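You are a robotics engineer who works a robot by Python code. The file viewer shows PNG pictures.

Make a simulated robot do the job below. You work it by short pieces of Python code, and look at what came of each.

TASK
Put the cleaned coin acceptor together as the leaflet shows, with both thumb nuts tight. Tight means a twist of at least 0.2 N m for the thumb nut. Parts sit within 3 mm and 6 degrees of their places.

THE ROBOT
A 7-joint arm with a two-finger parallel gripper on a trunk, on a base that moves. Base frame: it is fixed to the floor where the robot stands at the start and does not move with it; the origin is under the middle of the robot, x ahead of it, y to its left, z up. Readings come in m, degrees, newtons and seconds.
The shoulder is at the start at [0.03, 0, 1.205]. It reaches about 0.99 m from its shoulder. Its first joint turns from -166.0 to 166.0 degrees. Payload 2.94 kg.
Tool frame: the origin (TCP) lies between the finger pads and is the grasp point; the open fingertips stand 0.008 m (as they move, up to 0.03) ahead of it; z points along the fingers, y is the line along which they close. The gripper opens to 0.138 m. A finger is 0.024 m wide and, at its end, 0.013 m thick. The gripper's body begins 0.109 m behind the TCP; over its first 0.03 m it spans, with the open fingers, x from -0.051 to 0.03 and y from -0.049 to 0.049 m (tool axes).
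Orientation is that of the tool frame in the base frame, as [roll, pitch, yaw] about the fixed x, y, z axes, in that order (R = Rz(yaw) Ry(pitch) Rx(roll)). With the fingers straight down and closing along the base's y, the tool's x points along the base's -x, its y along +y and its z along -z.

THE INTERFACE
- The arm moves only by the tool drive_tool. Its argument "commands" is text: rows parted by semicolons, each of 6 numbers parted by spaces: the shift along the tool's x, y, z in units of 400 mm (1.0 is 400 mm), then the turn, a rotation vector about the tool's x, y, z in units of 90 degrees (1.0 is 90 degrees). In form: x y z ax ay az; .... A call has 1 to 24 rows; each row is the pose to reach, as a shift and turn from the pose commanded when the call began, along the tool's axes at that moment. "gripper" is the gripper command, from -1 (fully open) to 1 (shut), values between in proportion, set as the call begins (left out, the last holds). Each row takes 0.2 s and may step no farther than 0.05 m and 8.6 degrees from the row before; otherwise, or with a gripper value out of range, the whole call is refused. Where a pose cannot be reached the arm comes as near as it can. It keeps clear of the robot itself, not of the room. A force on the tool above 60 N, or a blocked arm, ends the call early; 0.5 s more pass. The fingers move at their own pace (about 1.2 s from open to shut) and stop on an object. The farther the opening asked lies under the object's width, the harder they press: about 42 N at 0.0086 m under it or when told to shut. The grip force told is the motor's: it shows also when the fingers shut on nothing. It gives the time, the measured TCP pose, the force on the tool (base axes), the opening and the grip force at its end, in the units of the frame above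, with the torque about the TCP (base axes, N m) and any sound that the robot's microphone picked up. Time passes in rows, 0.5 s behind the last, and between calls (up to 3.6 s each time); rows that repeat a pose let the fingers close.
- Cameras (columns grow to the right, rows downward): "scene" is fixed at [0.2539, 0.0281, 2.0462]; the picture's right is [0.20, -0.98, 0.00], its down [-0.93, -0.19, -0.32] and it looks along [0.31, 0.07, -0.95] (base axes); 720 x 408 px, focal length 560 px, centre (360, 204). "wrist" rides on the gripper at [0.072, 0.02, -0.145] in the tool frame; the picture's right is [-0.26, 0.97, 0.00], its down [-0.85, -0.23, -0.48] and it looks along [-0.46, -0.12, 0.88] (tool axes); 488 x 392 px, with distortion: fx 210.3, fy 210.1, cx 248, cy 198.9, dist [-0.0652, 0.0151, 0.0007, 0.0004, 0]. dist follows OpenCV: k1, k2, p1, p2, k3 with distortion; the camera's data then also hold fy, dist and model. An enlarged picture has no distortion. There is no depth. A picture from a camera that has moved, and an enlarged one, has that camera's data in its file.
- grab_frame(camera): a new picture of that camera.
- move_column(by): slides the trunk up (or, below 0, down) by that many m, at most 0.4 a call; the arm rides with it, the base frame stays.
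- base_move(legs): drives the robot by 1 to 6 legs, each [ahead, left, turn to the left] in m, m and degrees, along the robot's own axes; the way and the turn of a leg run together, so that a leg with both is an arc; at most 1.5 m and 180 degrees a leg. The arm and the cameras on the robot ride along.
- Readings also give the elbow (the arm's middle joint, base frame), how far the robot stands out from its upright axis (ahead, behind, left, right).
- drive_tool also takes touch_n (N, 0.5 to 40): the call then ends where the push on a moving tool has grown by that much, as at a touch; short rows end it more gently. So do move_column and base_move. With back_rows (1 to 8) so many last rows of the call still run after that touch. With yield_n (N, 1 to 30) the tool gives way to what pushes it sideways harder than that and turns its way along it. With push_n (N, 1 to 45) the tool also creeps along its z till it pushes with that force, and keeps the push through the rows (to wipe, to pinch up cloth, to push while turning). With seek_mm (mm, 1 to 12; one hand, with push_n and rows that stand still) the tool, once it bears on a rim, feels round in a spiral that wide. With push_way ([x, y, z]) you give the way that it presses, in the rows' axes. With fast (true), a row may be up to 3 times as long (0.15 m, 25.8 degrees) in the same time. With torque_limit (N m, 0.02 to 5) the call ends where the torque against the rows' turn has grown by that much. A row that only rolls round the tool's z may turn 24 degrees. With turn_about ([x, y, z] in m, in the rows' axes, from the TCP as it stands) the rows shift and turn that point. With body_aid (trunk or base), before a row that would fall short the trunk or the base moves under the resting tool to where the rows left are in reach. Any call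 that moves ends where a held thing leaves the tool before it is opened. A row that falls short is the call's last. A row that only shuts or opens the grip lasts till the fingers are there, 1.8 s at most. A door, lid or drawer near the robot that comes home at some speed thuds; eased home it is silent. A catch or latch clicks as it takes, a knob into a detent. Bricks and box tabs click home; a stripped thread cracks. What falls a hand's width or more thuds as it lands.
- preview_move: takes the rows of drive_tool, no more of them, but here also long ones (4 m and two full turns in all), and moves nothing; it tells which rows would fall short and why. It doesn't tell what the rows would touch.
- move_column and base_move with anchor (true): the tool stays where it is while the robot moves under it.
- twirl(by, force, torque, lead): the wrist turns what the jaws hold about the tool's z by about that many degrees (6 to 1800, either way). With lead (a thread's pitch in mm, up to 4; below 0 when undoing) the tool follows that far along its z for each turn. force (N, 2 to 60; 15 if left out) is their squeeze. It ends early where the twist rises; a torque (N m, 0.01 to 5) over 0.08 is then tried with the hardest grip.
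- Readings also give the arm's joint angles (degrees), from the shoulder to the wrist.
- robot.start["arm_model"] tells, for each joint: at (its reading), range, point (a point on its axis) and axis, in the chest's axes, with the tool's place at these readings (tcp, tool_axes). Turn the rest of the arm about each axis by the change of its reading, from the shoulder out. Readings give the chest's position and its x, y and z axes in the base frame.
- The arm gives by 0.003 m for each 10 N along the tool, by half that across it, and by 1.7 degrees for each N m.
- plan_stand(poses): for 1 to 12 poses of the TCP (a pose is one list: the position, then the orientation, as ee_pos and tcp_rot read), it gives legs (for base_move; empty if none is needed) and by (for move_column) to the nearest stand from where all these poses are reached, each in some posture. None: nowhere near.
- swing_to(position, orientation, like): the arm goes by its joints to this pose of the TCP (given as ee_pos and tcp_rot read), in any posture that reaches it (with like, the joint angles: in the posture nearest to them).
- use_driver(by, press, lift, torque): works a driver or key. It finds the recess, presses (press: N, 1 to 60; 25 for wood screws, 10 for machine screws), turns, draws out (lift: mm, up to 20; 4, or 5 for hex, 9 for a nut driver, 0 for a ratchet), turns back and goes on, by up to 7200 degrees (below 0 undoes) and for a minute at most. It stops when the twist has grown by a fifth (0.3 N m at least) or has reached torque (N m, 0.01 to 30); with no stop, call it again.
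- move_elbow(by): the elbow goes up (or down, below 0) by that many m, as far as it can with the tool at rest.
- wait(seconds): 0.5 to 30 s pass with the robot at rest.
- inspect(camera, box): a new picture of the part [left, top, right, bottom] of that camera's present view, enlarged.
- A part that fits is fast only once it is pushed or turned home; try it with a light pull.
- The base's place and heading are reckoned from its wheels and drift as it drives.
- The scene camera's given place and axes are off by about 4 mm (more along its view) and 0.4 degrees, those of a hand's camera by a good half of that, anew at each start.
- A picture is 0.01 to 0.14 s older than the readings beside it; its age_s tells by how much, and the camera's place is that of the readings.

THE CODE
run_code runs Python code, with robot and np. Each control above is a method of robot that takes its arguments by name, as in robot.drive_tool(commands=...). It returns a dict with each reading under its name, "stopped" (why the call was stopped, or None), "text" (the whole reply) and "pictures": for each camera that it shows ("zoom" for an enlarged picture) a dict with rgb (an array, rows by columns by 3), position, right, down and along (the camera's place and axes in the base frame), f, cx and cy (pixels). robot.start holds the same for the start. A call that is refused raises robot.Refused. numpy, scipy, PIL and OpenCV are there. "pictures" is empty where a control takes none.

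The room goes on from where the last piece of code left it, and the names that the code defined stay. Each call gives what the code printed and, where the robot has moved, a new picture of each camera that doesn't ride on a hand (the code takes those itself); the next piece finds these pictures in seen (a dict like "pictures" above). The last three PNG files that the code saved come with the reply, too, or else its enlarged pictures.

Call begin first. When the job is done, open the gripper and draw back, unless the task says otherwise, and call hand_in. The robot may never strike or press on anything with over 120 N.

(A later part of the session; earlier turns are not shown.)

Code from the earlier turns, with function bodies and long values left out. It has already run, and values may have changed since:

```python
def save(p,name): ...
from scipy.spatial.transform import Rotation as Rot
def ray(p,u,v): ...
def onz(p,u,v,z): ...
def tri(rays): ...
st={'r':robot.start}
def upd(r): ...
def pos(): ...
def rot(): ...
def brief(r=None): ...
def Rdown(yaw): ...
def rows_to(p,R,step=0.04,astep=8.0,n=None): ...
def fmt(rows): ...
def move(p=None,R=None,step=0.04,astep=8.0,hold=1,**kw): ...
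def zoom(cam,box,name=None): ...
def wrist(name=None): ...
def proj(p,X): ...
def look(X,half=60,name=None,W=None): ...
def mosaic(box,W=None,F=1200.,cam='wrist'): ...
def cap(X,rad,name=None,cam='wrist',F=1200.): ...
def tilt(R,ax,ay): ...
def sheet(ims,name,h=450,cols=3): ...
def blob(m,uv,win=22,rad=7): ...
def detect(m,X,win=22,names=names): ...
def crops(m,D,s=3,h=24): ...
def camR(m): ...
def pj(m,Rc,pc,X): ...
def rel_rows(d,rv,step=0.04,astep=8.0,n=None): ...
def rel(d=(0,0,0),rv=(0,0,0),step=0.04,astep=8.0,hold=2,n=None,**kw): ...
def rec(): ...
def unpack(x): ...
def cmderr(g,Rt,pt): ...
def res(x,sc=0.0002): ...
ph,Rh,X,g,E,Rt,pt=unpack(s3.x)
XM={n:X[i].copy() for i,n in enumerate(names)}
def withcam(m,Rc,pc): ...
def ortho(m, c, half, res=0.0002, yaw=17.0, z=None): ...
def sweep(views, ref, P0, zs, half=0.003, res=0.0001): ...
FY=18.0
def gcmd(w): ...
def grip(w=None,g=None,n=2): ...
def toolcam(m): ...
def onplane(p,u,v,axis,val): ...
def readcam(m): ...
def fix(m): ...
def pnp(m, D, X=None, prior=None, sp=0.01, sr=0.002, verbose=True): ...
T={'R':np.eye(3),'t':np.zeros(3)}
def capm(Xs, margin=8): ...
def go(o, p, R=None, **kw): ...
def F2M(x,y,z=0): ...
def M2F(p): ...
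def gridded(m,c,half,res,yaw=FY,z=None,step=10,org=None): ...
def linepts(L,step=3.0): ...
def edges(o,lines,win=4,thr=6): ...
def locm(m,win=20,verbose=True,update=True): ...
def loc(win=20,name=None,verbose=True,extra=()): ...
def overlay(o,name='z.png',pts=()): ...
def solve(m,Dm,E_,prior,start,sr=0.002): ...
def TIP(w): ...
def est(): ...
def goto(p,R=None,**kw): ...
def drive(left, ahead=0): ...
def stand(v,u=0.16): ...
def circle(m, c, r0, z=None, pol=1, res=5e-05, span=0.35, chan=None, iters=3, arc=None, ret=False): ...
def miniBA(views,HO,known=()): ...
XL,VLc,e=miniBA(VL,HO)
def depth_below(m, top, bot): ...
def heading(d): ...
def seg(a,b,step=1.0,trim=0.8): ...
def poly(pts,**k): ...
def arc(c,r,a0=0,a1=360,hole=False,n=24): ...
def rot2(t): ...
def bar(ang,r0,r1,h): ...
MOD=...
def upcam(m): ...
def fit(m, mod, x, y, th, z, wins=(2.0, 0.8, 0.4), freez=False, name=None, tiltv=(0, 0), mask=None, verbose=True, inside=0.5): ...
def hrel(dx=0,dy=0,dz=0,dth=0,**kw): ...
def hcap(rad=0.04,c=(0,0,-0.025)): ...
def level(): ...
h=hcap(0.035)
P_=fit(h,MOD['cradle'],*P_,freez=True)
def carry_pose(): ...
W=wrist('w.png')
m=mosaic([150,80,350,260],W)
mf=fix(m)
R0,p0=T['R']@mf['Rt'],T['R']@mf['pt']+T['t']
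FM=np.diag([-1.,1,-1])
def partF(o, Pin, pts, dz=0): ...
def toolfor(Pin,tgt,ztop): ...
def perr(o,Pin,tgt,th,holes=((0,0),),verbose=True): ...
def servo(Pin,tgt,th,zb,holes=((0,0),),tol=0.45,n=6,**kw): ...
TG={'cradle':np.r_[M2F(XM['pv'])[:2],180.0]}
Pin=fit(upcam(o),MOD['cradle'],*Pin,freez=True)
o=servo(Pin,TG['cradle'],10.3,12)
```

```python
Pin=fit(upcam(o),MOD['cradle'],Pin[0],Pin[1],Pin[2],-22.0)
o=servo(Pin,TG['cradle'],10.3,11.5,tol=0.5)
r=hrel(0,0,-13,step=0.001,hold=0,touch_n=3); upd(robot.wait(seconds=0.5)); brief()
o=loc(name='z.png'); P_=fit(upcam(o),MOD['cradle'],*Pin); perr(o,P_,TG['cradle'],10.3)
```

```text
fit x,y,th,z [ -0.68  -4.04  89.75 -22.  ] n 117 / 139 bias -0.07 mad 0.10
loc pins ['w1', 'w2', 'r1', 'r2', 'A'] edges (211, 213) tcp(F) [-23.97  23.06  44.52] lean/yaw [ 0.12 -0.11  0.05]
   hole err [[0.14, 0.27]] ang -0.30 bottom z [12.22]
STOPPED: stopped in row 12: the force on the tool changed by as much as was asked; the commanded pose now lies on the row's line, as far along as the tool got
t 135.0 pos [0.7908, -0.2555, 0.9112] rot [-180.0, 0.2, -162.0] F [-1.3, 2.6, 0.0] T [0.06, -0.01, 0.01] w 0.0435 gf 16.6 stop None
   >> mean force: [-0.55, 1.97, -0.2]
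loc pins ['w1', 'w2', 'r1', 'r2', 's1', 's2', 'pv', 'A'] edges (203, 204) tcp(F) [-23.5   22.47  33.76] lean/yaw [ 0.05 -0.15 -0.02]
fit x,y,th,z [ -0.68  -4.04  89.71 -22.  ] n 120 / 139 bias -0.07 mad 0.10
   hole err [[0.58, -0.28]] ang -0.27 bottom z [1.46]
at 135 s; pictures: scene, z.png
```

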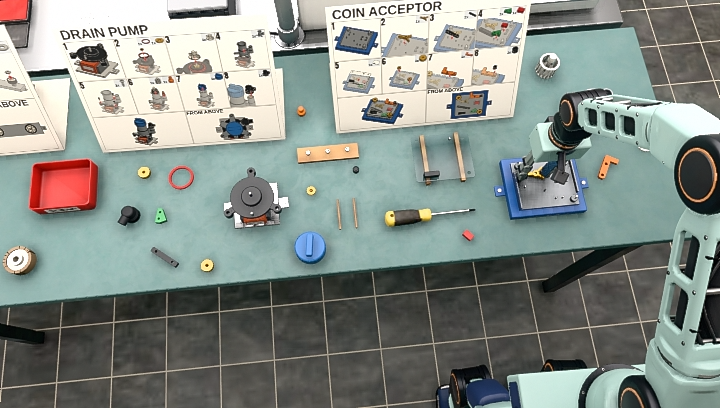

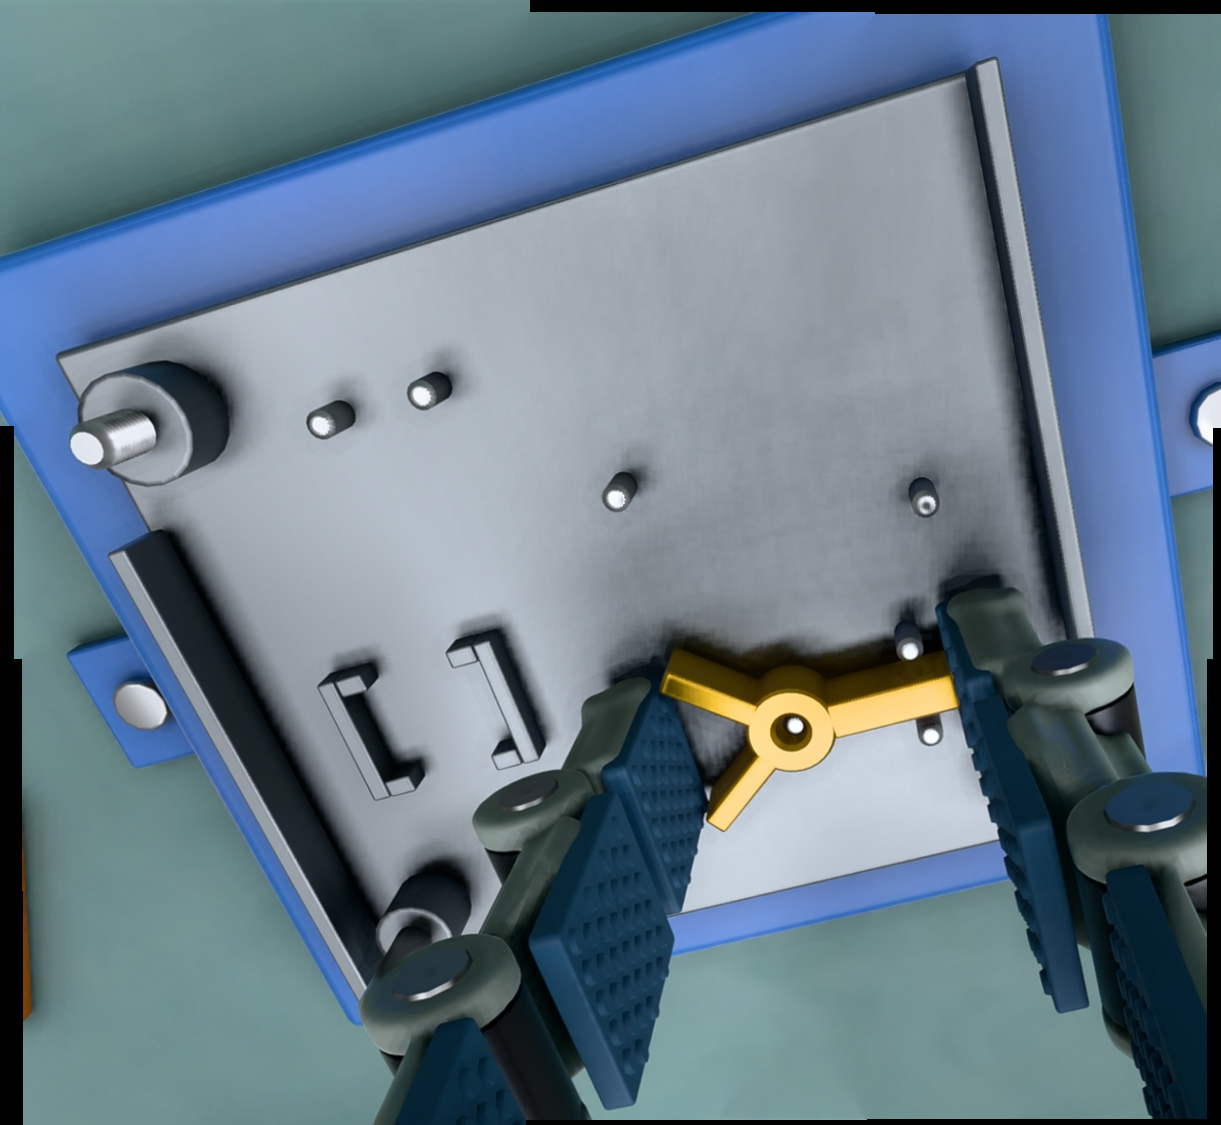

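```python
r=hrel(0,0.5,-3,step=0.0006,hold=0,touch_n=4); upd(robot.wait(seconds=0.5)); brief()
o=loc(); perr(o,Pin,TG['cradle'],10.3)
grip(0.0475,n=4); brief()
hrel(0,0,15,step=0.004); hrel(0,0,45,step=0.02); grip(0.09,n=3)
o=loc(name='z.png')
def fitF(o,name,tgt,z,**k):
    c=F2M(tgt[0],tgt[1],z)*1000; P=fit(o,MOD[name],c[0],c[1],FY-90+tgt[2],c[2],verbose=False,**k)
    q=M2F(np.r_[P[:2],P[3]]/1000); print(name,'off by',(q[:2]-tgt[:2]).round(2),'ang %.1f'%(P[2]-(FY-90+tgt[2])),'top z %.1f'%q[2]); return np.r_[q[:2],P[2]-FY+90,q[2]]
fitF(o,'cradle',TG['cradle'],10.3,freez=True)
```

```text
STOPPED: stopped in row 6: the force on the tool changed by as much as was asked; the commanded pose now lies on the row's line, as far along as the tool got
t 137.2 pos [0.7908, -0.2555, 0.9112] rot [-180.0, 0.2, -162.0] F [-0.5, 2.9, -0.1] T [0.06, -0.02, 0.01] w 0.0435 gf 16.8 stop None
   >> mean force: [0.03, 2.44, 0.45]
loc pins ['w1', 'w2', 'r1', 'r2', 's1', 's2', 'pv', 'A'] edges (202, 203) tcp(F) [-23.51  22.51  33.63] lean/yaw [ 0.11 -0.14  0.01]
   hole err [[0.59, -0.26]] ang -0.26 bottom z [1.34]
t 138.3 pos [0.7903, -0.2581, 0.91] rot [179.9, -0.1, -162.0] F [0.4, 0.3, -0.5] T [0.01, 0.01, -0.02] w 0.0469 gf 0.0 stop None
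   >> mean force: [-0.06, 0.5, -0.03]
   >> joints allow a turn about the tool's z of: [220.0, -220.0]
loc pins ['w1', 'w2', 'r1', 'r2', 's1', 's2', 'pv', 'A', 'B'] edges (227, 228) tcp(F) [-22.57  22.54  92.75] lean/yaw [0.   0.11 0.02]
cradle off by [0.66 0.07] ang -0.1 top z 10.8
at 142 s; pictures: scene, z.png
```

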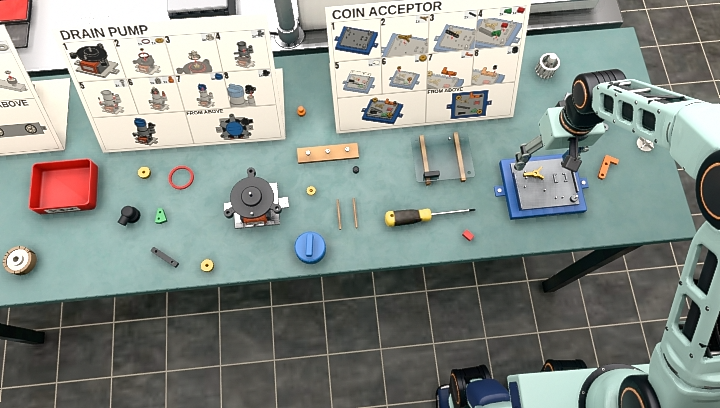

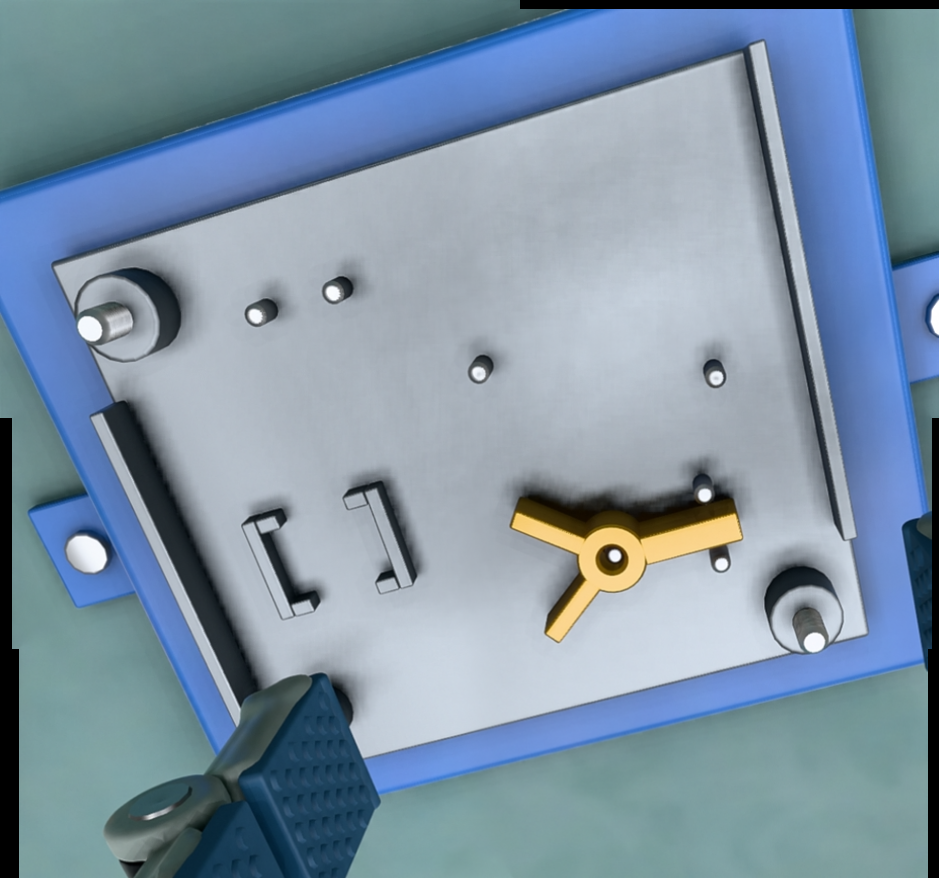

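```python
hr=heading(XL['ra']-XL['rb']); cr_=(XL['ra']+XL['rb'])/2
sheet([gridded(m,cr_,0.04,0.0001,hr,step=5) for m in VLc[:2]],'sheet.png',800,2)
carry_pose(); stand(0.33,0.14); grip(0.06,n=3)
goto([cr_[0],cr_[1],0.96],Rdown(hr)); brief()
m1=fix(cap(cr_,0.06,'z.png'))
```

```text
base [0.0345, 0.3627, 16.6] None
t 154.6 pos [0.4354, 0.5074, 0.9611] rot [-179.8, -0.3, -109.5] F [0.0, 0.9, -0.2] T [-0.02, -0.04, 0.01] w 0.0598 gf 0.1 stop None
   >> mean force: [0.27, 0.4, -0.24]
   >> joints allow a turn about the tool's z of: [280.0, -180.0]
at 155 s; pictures: scene, sheet.png, z.png
```

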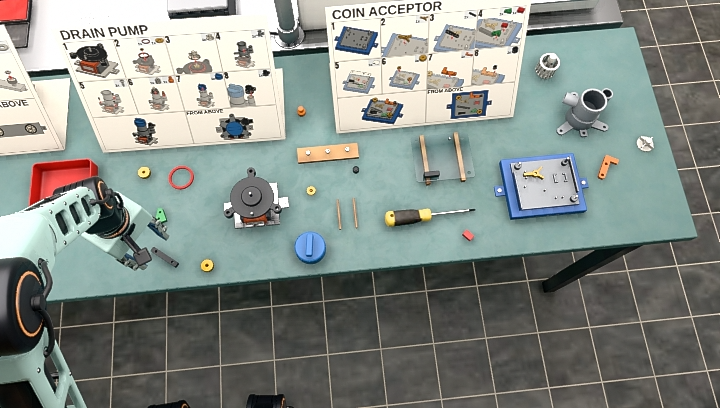

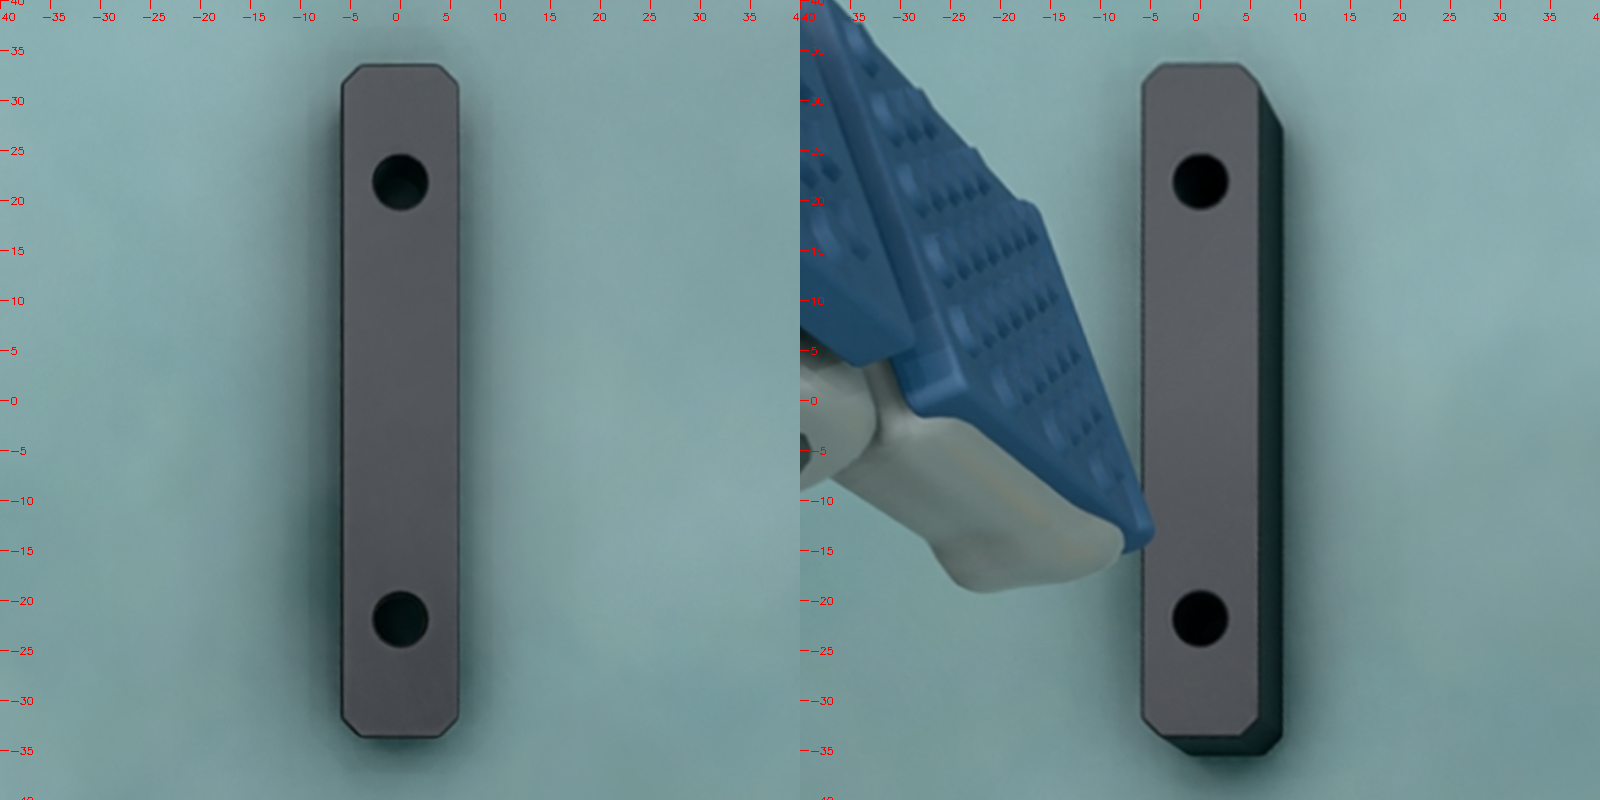

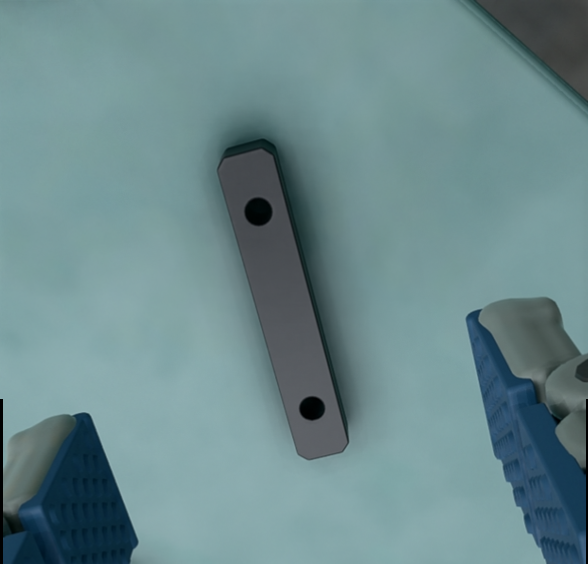

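```python
MOD['rail']=np.vstack([arc((21.92,0),2.85,hole=True),arc((-21.92,0),2.85,hole=True),poly([(33.6,-3.8),(33.6,3.8),(31.6,5.75),(-31.6,5.75),(-33.6,3.8),(-33.6,-3.8),(-31.6,-5.75),(31.6,-5.75)],step=1.5)])
def twoholes(h,P,holes,r,span=0.35,verbose=True):
    holes=np.array(holes,float); z=P[3]; D0=np.linalg.norm(holes[1]-holes[0])
    cs=[circle(h,np.r_[P[:2]+rot2(P[2])@q,z]/1000,r/1000,span=span) for q in holes]
    c=np.array([x[0] for x in cs])*1000; o_=h['position']*1000
    def pose(c):
        th=heading(c[1]-c[0])-heading(holes[1]-holes[0]); th=(th-P[2]+180)%360-180+P[2]
        return np.r_[c[:,:2].mean(0)-rot2(th)@holes.mean(0),th,c[0,2]]
    k=D0/np.linalg.norm(c[1]-c[0]); c2=o_+(c-o_)*k
    if verbose: print('holes: fixed z',pose(c).round(2),'by scale',pose(c2).round(2),[(round(x[1]*1000,2),round(x[2],2)) for x in cs])
    return pose(c),pose(c2)
RH=[(-21.92,0),(21.92,0)]
a_,b_=onz(m1,258,211,0.8605),onz(m1,312,408,0.8605); Pw=np.r_[(a_+b_)[:2]*500,heading(b_-a_),860.5]
Pw,_=twoholes(m1,Pw,RH,2.85)
grip(0.034,n=2)
goto([Pw[0]/1000,Pw[1]/1000,0.90],Rdown(Pw[2]),step=0.02); brief()
h=hcap(0.045,(0,0,-0.04)); zt=860.5-est()['pt'][2]*1000
P_=fit(h,MOD['rail'],0,0,0,zt,wins=(3,2,0.8,0.4),name='z.png'); P_,P2=twoholes(h,P_,RH,2.85)
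```

```text
holes: fixed z [438.75 507.65  69.9  860.5 ] by scale [438.79 507.7   69.9  860.29] [(np.float64(2.8), 0.02), (np.float64(2.78), 0.04)]
t 157.0 pos [0.4395, 0.505, 0.8988] rot [179.7, 0.2, -110.1] F [0.2, -0.1, 0.1] T [0.0, 0.0, 0.01] w 0.0337 gf 0.3 stop None
   >> mean force: [0.14, 0.0, -0.84]
   >> joints allow a turn about the tool's z of: [280.0, -180.0]
fit x,y,th,z [  0.02   1.17   0.08 -38.07] n 127 / 150 bias 0.01 mad 0.07
holes: fixed z [ -0.02   1.3    0.1  -38.07] by scale [  0.37   1.19   0.1  -39.08] [(np.float64(2.81), 0.01), (np.float64(2.79), 0.01)]
at 157 s; pictures: scene, z.png
```

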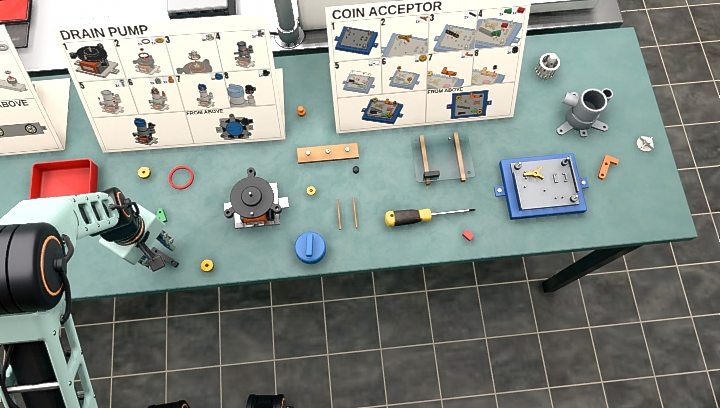

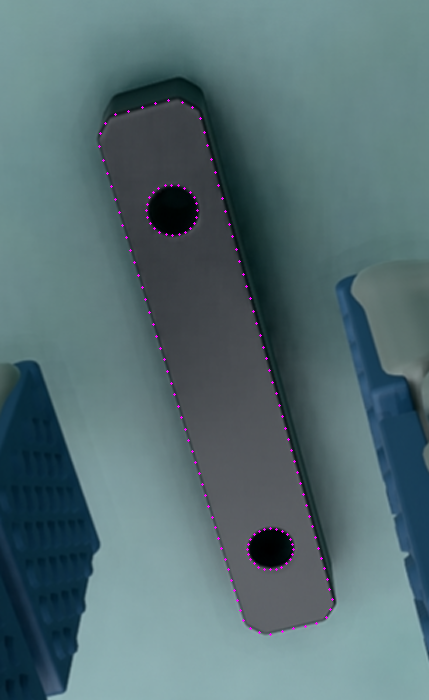

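```python
hrel(0,1.2,-16.3,0.1,step=0.004,touch_n=5); h=hcap(0.045); P_,P2=twoholes(h,np.array([0,0,0,-22.5]),RH,2.85)
grip(0.017,n=3); h=hcap(0.045); P_,P2=twoholes(h,P2,RH,2.85); Pz=P2[3]
grip(0.006,n=4); brief()
hrel(0,0,30,step=0.01); brief()
h=hcap(0.045); P_,P2=twoholes(h,P2,RH,2.85); fit(h,MOD['rail'],*P_,name='z.png')
```

```text
holes: fixed z [ -1.22   1.43   0.   -22.5 ] by scale [ -0.84   1.32   0.   -23.41] [(np.float64(2.82), 0.01), (np.float64(2.79), 0.02)]
holes: fixed z [ -0.84   1.36   0.02 -23.41] by scale [ -0.84   1.35   0.02 -23.43] [(np.float64(2.83), 0.02), (np.float64(2.8), 0.02)]
t 160.9 pos [0.4411, 0.5062, 0.8838] rot [179.7, 0.2, -110.0] F [-0.6, -1.4, 0.8] T [0.01, -0.01, 0.02] w 0.0122 gf 25.3 stop None
   >> mean force: [0.14, 0.1, -0.15]
   >> joints allow a turn about the tool's z of: [280.0, -180.0]
t 162.0 pos [0.4393, 0.5075, 0.913] rot [179.7, 0.2, -110.0] F [-0.6, 0.7, -0.1] T [0.0, 0.01, -0.03] w 0.0122 gf 24.6 stop None
   >> mean force: [-0.58, -0.21, 0.37]
   >> joints allow a turn about the tool's z of: [280.0, -180.0]
holes: fixed z [ -0.71   0.13   0.48 -23.43] by scale [ -1.22   0.28   0.48 -22.2 ] [(np.float64(2.91), 0.03), (np.float64(3.16), 0.13)]
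fit x,y,th,z [ -0.76  -0.18   0.02 -23.43] n 96 / 150 bias 0.04 mad 0.07
at 162 s; pictures: scene, z.png
```

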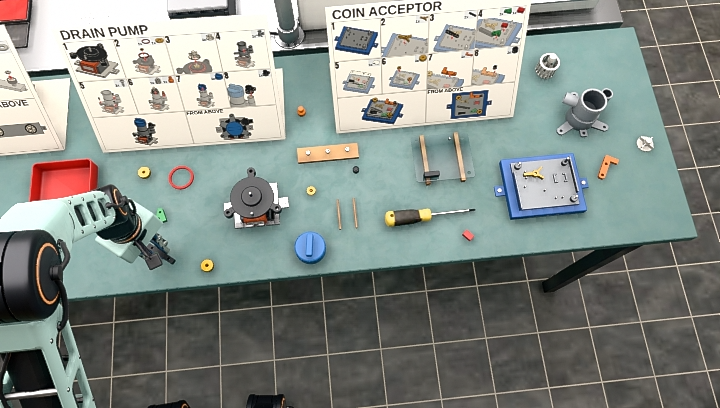

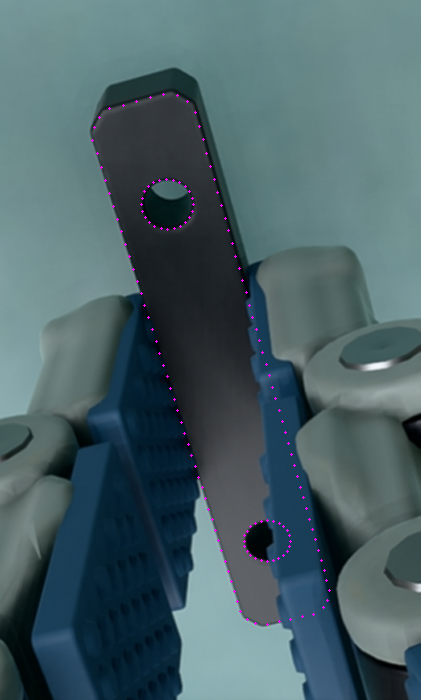

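```python
Pin=np.array([-0.78,-0.16,0.02,-23.4])
carry_pose(); stand(-0.47,0.165)
goto([0.775,-0.28,0.985],Rdown(FY)); o=loc(35)
r1,r2=M2F(XM['r1']),M2F(XM['r2']); TG['rail']=np.r_[(r1+r2)[:2]/2,heading(r2-r1)]; print(TG['rail'])
p,R=toolfor(Pin,TG['rail'],60); go(o,p,R); o=loc()
o=servo(Pin,TG['rail'],10.3,28,RH,tol=1.5)
Pin=fit(upcam(o),MOD['rail'],*Pin,wins=(0.8,0.4))
o=servo(Pin,TG['rail'],10.3,12,RH); brief(); overlay(o)
```

```text
base [0.2957, -0.4096, 16.4] None
loc pins ['w1', 'w2', 'r2', 's1', 's2', 'A', 'B'] edges (209, 209) tcp(F) [ -4.97  -1.2  108.69] lean/yaw [ 0.13 -0.22 -0.08]
[-26.0543 -11.7024 163.9127]
loc pins ['w1', 'w2', 'pv', 'A', 'L'] edges (194, 194) tcp(F) [-25.93 -12.26  82.7 ] lean/yaw [ -0.29  -0.13 -74.08]
loc pins ['w1', 'w2', 'pv', 'A', 'L'] edges (201, 201) tcp(F) [-26.93 -11.45  62.21] lean/yaw [  0.27   0.26 -73.52]
   hole err [[0.07, 0.15], [0.15, 0.43]] ang -0.38 bottom z [28.62 28.42]
fit x,y,th,z [ -0.73  -0.12   0.15 -23.4 ] n 95 / 150 bias 0.05 mad 0.09
loc pins ['w1', 'w2', 'A', 'L'] edges (201, 202) tcp(F) [-26.53 -11.12  45.86] lean/yaw [  0.01  -0.2  -74.03]
   hole err [[0.18, 0.63], [0.13, 0.44]] ang 0.27 bottom z [12.09 12.24]
loc pins ['w1', 'w2', 'A', 'L'] edges (201, 202) tcp(F) [-26.44 -11.02  45.69] lean/yaw [ -0.26  -0.2  -74.03]
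   hole err [[0.23, 0.59], [0.18, 0.39]] ang 0.27 bottom z [11.91 12.06]
loc pins ['w1', 'w2', 'A'] edges (201, 201) tcp(F) [-26.55 -12.    45.68] lean/yaw [ -0.27  -0.18 -73.53]
   hole err [[0.07, -0.59], [0.12, -0.42]] ang -0.23 bottom z [11.91 12.04]
loc pins ['w1', 'w2', 'A', 'L'] edges (203, 203) tcp(F) [-26.23 -12.22  45.47] lean/yaw [  0.27   0.24 -73.51]
   hole err [[0.71, -0.6], [0.77, -0.41]] ang -0.25 bottom z [11.87 11.68]
loc pins ['w1', 'w2', 'A'] edges (202, 202) tcp(F) [-27.56 -11.93  45.6 ] lean/yaw [  0.3    0.27 -74.05]
   hole err [[-0.53, -0.09], [-0.59, -0.3]] ang 0.29 bottom z [12.01 11.8 ]
loc pins ['w1', 'w2', 'A', 'L'] edges (200, 201) tcp(F) [-26.99 -11.72  45.76] lean/yaw [ -0.3   -0.24 -73.67]
   hole err [[-0.39, -0.27], [-0.36, -0.2]] ang -0.09 bottom z [11.96 12.14]
t 181.9 pos [0.7586, -0.2613, 0.9224] rot [179.7, 0.3, -88.5] F [-0.3, -1.0, 0.1] T [0.01, -0.01, -0.01] w 0.0122 gf 25.3 stop None
   >> mean force: [-0.02, 0.1, -0.13]
   >> joints allow a turn about the tool's z of: [300.0, -150.0]
at 182 s; pictures: scene, z.png
```

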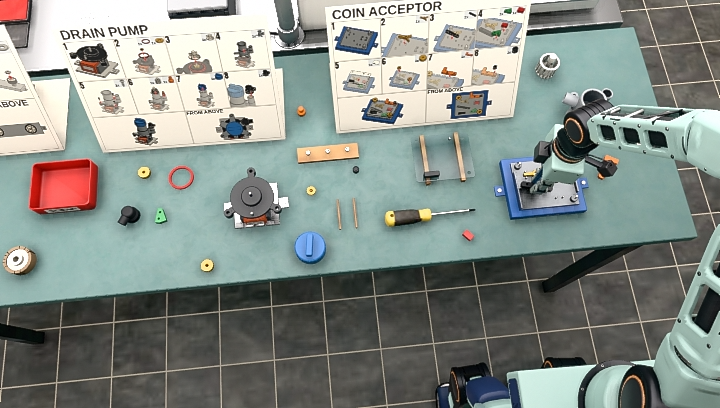

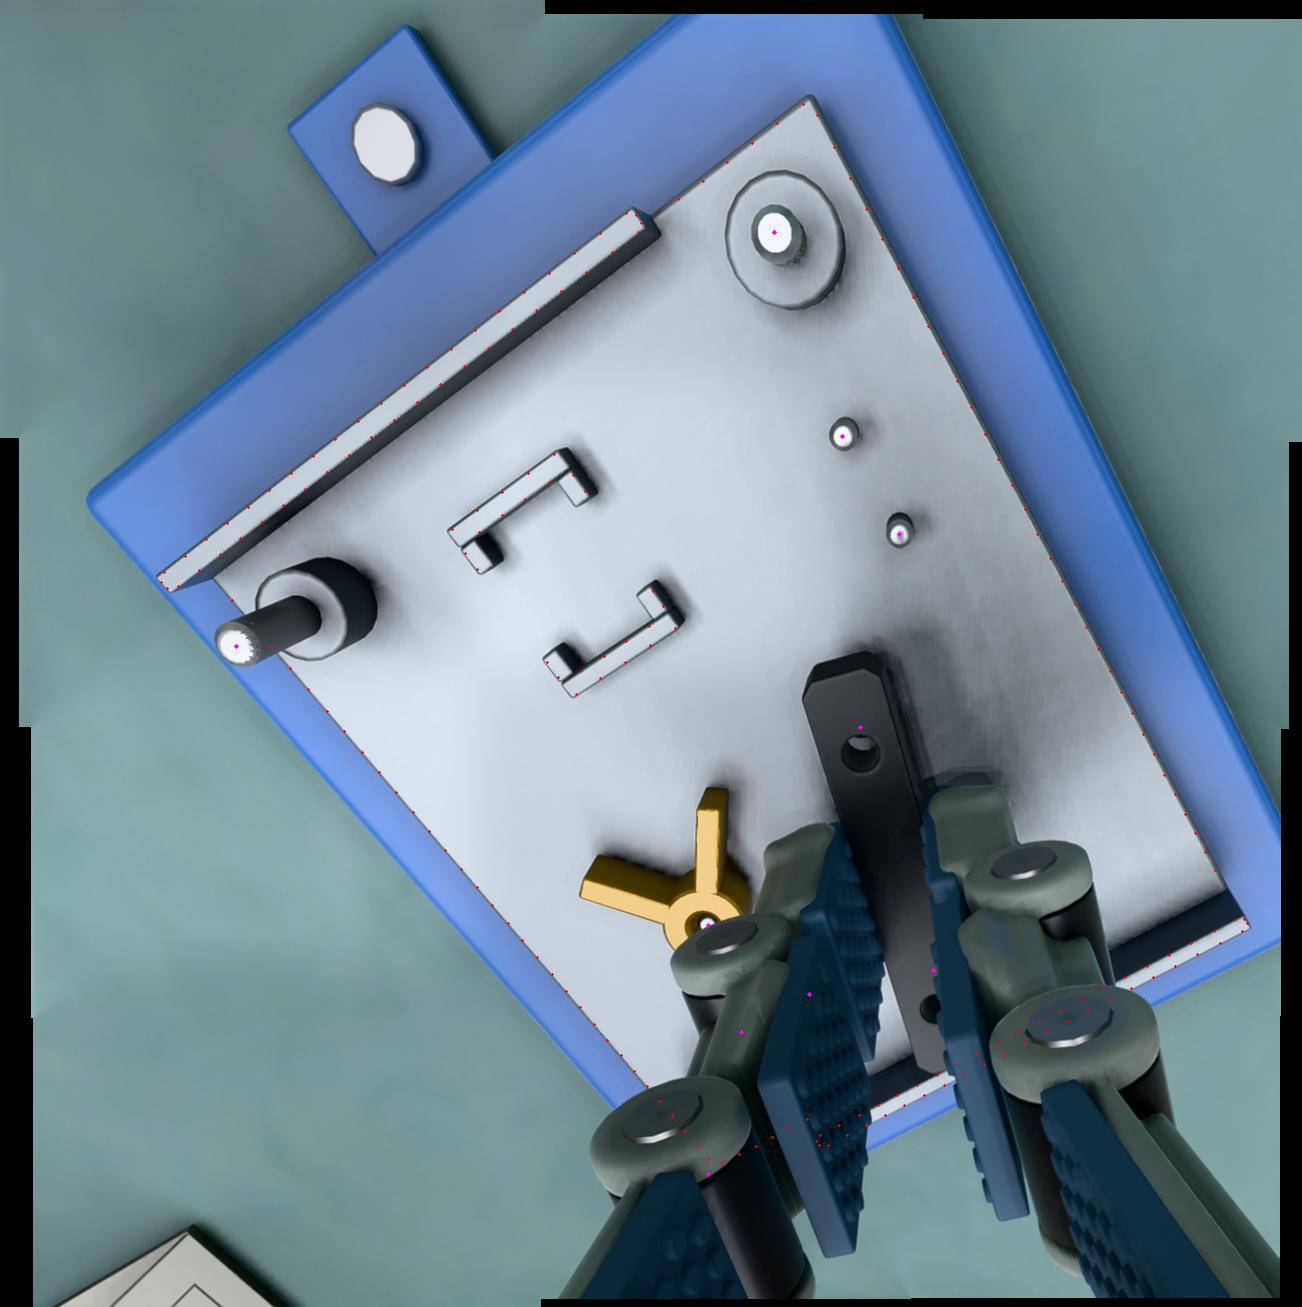

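```python
r=hrel(0,0,-13.5,step=0.001,hold=0,touch_n=4); upd(robot.wait(seconds=0.5)); brief()
o=loc(name='z.png'); P_=fit(upcam(o),MOD['rail'],*Pin,wins=(0.8,0.4)); perr(o,P_,TG['rail'],10.3,RH)
```

```text
STOPPED: stopped in row 14: the force on the tool changed by as much as was asked; the commanded pose now lies on the row's line, as far along as the tool got
t 186.0 pos [0.7587, -0.2617, 0.9119] rot [179.7, 0.3, -88.5] F [0.1, 0.1, -0.6] T [-0.02, -0.01, 0.01] w 0.0122 gf 25.0 stop None
   >> mean force: [-0.27, 0.09, -0.11]
loc pins ['w1', 'w2', 'r1', 'A', 'L'] edges (201, 202) tcp(F) [-27.   -11.73  34.55] lean/yaw [ -0.3   -0.17 -73.56]
fit x,y,th,z [ -0.79  -0.16  -0.   -23.4 ] n 97 / 150 bias 0.03 mad 0.06
   hole err [[-0.33, -0.37], [-0.25, -0.11]] ang -0.35 bottom z [0.78 0.91]
at 186 s; pictures: scene, z.png
```

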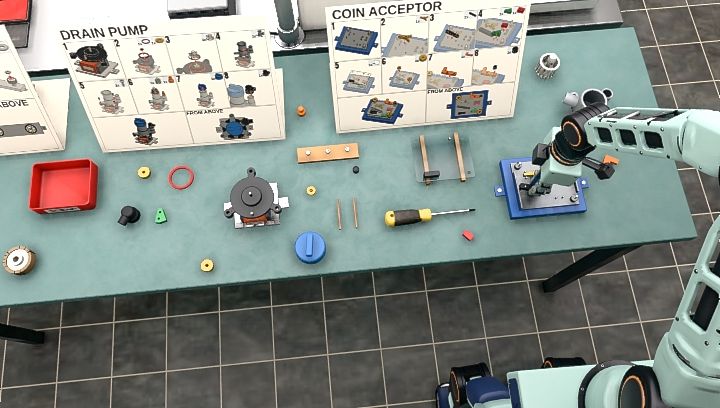

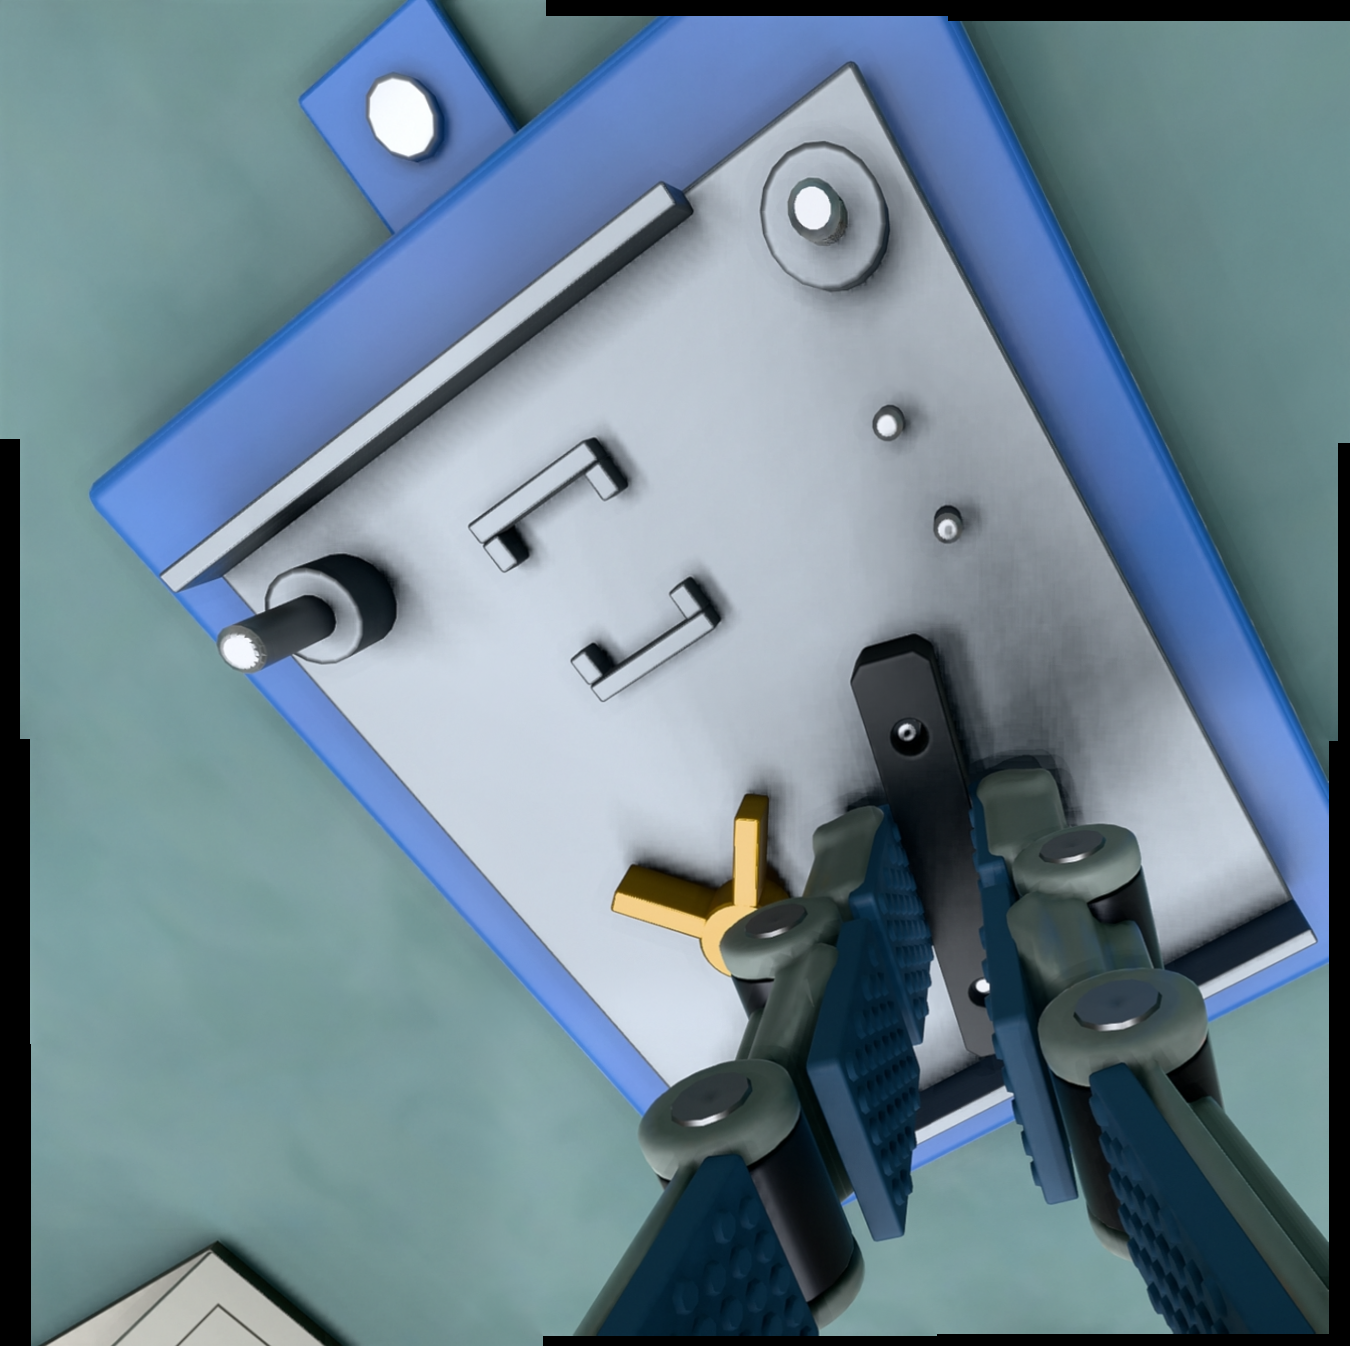

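```python
grip(0.0165,n=4); brief()
hrel(0,0,15,step=0.004); hrel(0,0,45,step=0.02); grip(0.09,n=3)
o=loc(name='z.png'); fitF(o,'rail',TG['rail'],10.3,freez=True); fitF(o,'cradle',TG['cradle'],10.3,freez=True)
WH=[(0,0),(14.95,0)]
MOD['wedge']=np.vstack([arc(WH[0],2.75,hole=True),arc(WH[1],2.75,hole=True),poly([(-8.65,-6.75),(23.7,-6.75),(23.7,3.05),(16.93,16.74),(-8.65,3.05)])])
hw=heading(XL['wb']-XL['wa']); fit(VLc[2],MOD['wedge'],*XL['wa'][:2]*1000,hw,860.8)
carry_pose(); stand(0.33,0.165); grip(0.06,n=3)
gw=XL['wa'][:2]+rot2(hw)@[0.0125,0.005]
goto([gw[0],gw[1],0.96],Rdown(hw+180)); brief()
m1=fix(cap([*gw,0.86],0.05,'z2.png'))
```

```text
t 187.1 pos [0.7586, -0.2613, 0.9119] rot [179.7, 0.3, -88.5] F [0.8, -0.7, -0.6] T [0.01, -0.03, 0.01] w 0.016 gf 0.0 stop None
   >> mean force: [0.17, -0.09, -0.03]
   >> joints allow a turn about the tool's z of: [300.0, -150.0]
loc pins ['w1', 'w2', 'r1', 'r2', 's1', 's2', 'pv', 'A', 'B', 'L'] edges (241, 244) tcp(F) [-26.58 -11.53  94.62] lean/yaw [ -0.29  -0.22 -73.54]
rail off by [-0.24 -0.29] ang -0.3 top z 11.9
cradle off by [0.45 0.14] ang -0.0 top z 10.5
fit x,y,th,z [ 531.87  547.35 -172.11  860.8 ] n 142 / 142 bias 0.00 mad 0.03
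base [0.054, 0.3639, 17.3] None
t 204.0 pos [0.5196, 0.5403, 0.959] rot [-179.9, -0.1, -172.1] F [0.4, -0.8, 0.0] T [0.04, -0.01, 0.0] w 0.0604 gf 0.0 stop None
   >> mean force: [0.96, -0.26, -0.71]
   >> joints allow a turn about the tool's z of: [210.0, -230.0]
at 204 s; pictures: scene, z.png, z2.png
```

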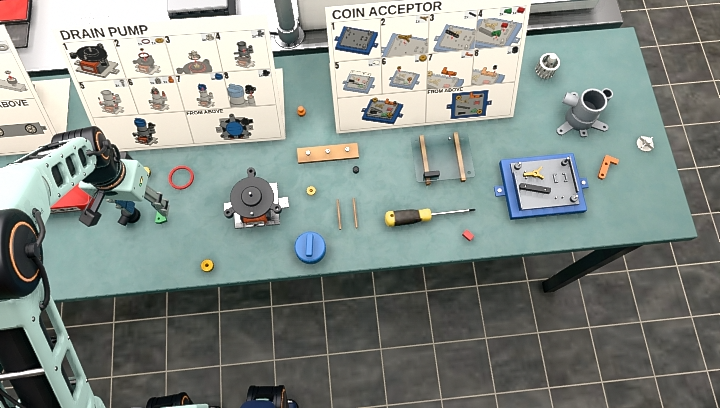

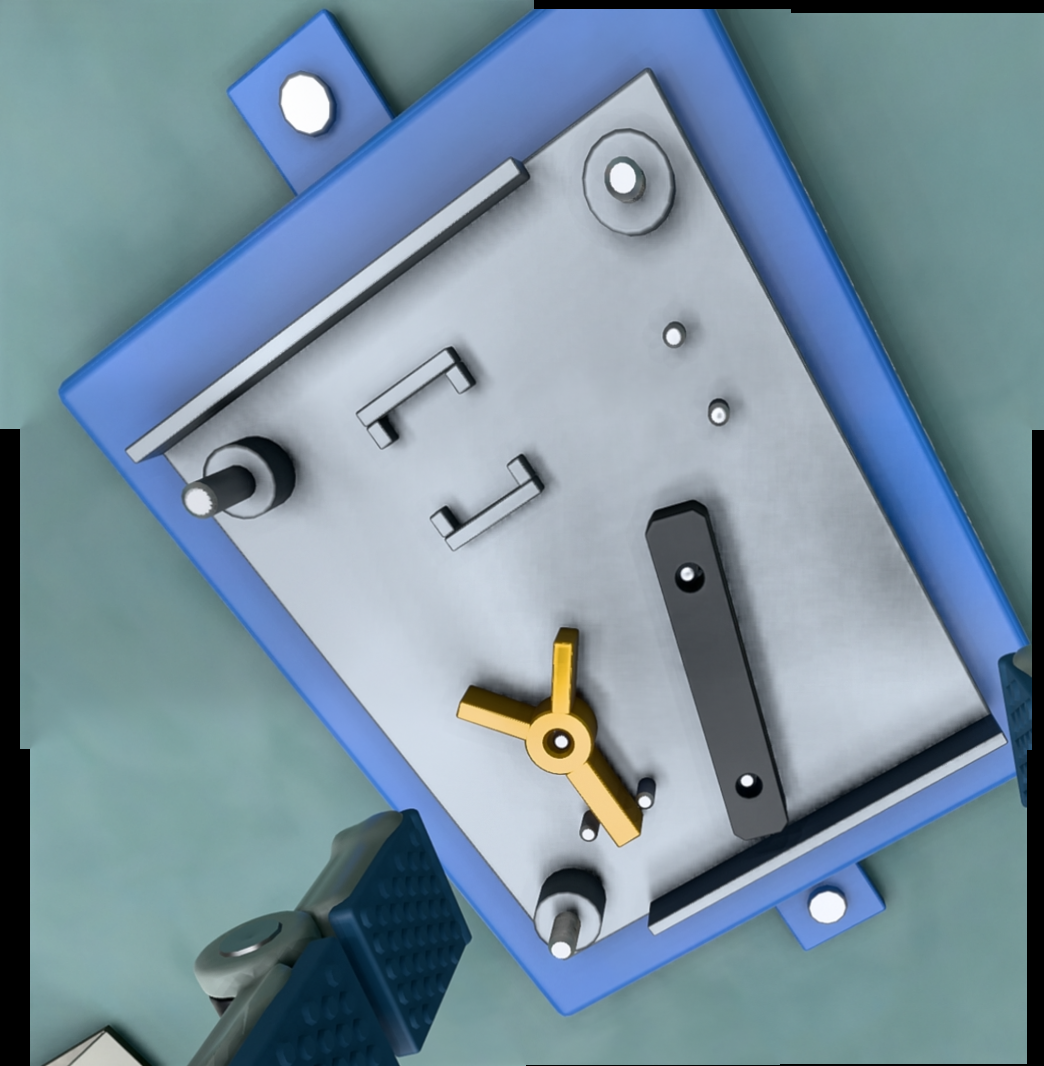

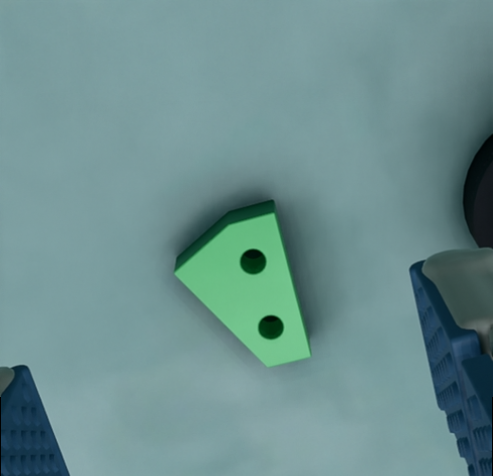

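```python
a_,b_=onz(m1,271,327,0.8605),onz(m1,253,261,0.8605)
Pw=fit(m1,MOD['wedge'],*a_[:2]*1000,heading(b_-a_),860.5)
GW=np.array([13.0,5.0]); gw=(Pw[:2]+rot2(Pw[2])@GW)/1000
print('elbow edge',np.linalg.norm(onz(m1,464,195,0.86)[:2]-gw))
grip(0.036,n=2)
goto([gw[0],gw[1],0.90],Rdown(Pw[2]+180),step=0.02); brief()
h=hcap(0.04,(0,0,-0.04)); zt=860.5-est()['pt'][2]*1000
P_=fit(h,MOD['wedge'],13,5,180,zt,wins=(3,2,0.8,0.4),freez=True); twoholes(h,P_,WH,2.75)
g_=P_[:2]+rot2(P_[2])@GW; print(g_,zt)
hrel(g_[0],g_[1],(P_[3]+zt)/2+22.5,P_[2]-180,step=0.004,touch_n=5); brief()
h=hcap(0.04); P_=fit(h,MOD['wedge'],13,5,180,-22.5,wins=(3,2,0.8,0.4),freez=True); twoholes(h,P_,WH,2.75); save(h,'z.png')
```

```text
fit x,y,th,z [ 536.26  545.75 -172.2   860.5 ] n 142 / 142 bias 0.00 mad 0.03
elbow edge 0.05019418365502834
t 205.8 pos [0.5229, 0.5394, 0.9004] rot [-179.9, -0.1, -172.1] F [-0.1, -0.8, 0.1] T [-0.02, -0.01, -0.03] w 0.0365 gf 0.1 stop None
   >> mean force: [0.09, 0.16, -0.46]
   >> joints allow a turn about the tool's z of: [210.0, -240.0]
fit x,y,th,z [ 13.34   4.75 179.87 -41.57] n 142 / 142 bias -0.02 mad 0.04
holes: fixed z [ 13.34   4.76 179.86 -41.57] by scale [ 13.06   4.82 179.86 -40.88] [(np.float64(2.78), 0.02), (np.float64(2.79), 0.01)]
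[ 0.3282 -0.2204] -39.93516562069158
t 207.4 pos [0.5236, 0.5379, 0.8824] rot [-179.9, 0.0, -172.1] F [0.3, 0.4, -1.1] T [-0.01, 0.01, -0.03] w 0.0365 gf 0.0 stop None
   >> mean force: [-0.06, -0.09, -0.35]
   >> joints allow a turn about the tool's z of: [210.0, -240.0]
fit x,y,th,z [ 13.11   4.85 180.   -23.05] n 142 / 142 bias -0.02 mad 0.02
holes: fixed z [ 13.1    4.85 179.94 -23.05] by scale [ 12.94   4.89 179.94 -22.69] [(np.float64(2.78), 0.01), (np.float64(2.8), 0.02)]
at 207 s; pictures: scene, z.png
```

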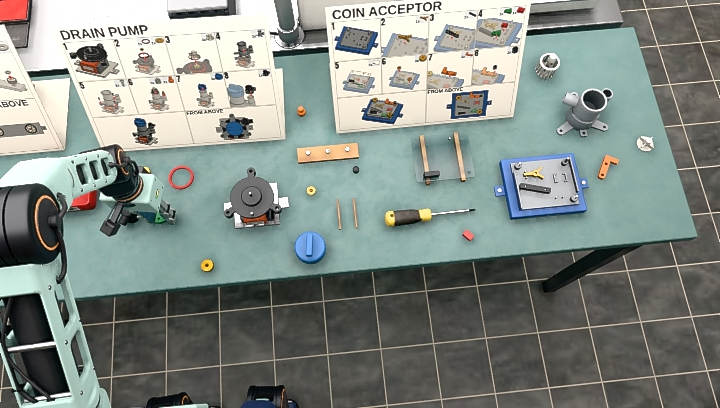

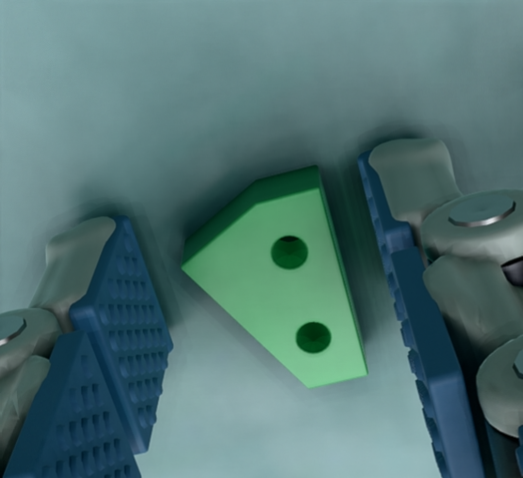

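```python
grip(0.028,n=3); grip(0.0185,n=4); brief()
hrel(0,0,30,step=0.01); brief()
h=hcap(0.04); P_=fit(h,MOD['wedge'],13,5,180,-22.8,freez=True); Pin=fit(h,MOD['wedge'],13,5,180,-22.8); twoholes(h,Pin,WH,2.75); save(h,'z.png')
```

```text
t 209.8 pos [0.5237, 0.5379, 0.8824] rot [-179.9, 0.0, -172.1] F [0.4, -0.6, 0.1] T [0.0, 0.05, -0.03] w 0.0242 gf 20.5 stop None
   >> mean force: [-0.04, 0.06, -0.1]
   >> joints allow a turn about the tool's z of: [210.0, -240.0]
t 211.0 pos [0.5246, 0.5379, 0.9114] rot [-179.9, -0.1, -172.1] F [-0.1, -0.2, 0.6] T [-0.02, -0.01, 0.0] w 0.0242 gf 20.6 stop None
   >> mean force: [0.02, -0.09, 0.19]
   >> joints allow a turn about the tool's z of: [210.0, -230.0]
fit x,y,th,z [ 13.13   4.63 180.05 -23.13] n 106 / 142 bias -0.02 mad 0.06
fit x,y,th,z [ 12.99   4.68 180.05 -22.8 ] n 108 / 142 bias -0.03 mad 0.06
holes: fixed z [ 12.91   4.7  179.89 -22.8 ] by scale [ 12.45   4.79 179.89 -21.77] [(np.float64(2.76), 0.02), (np.float64(2.86), 0.03)]
at 211 s; pictures: scene, z.png
```

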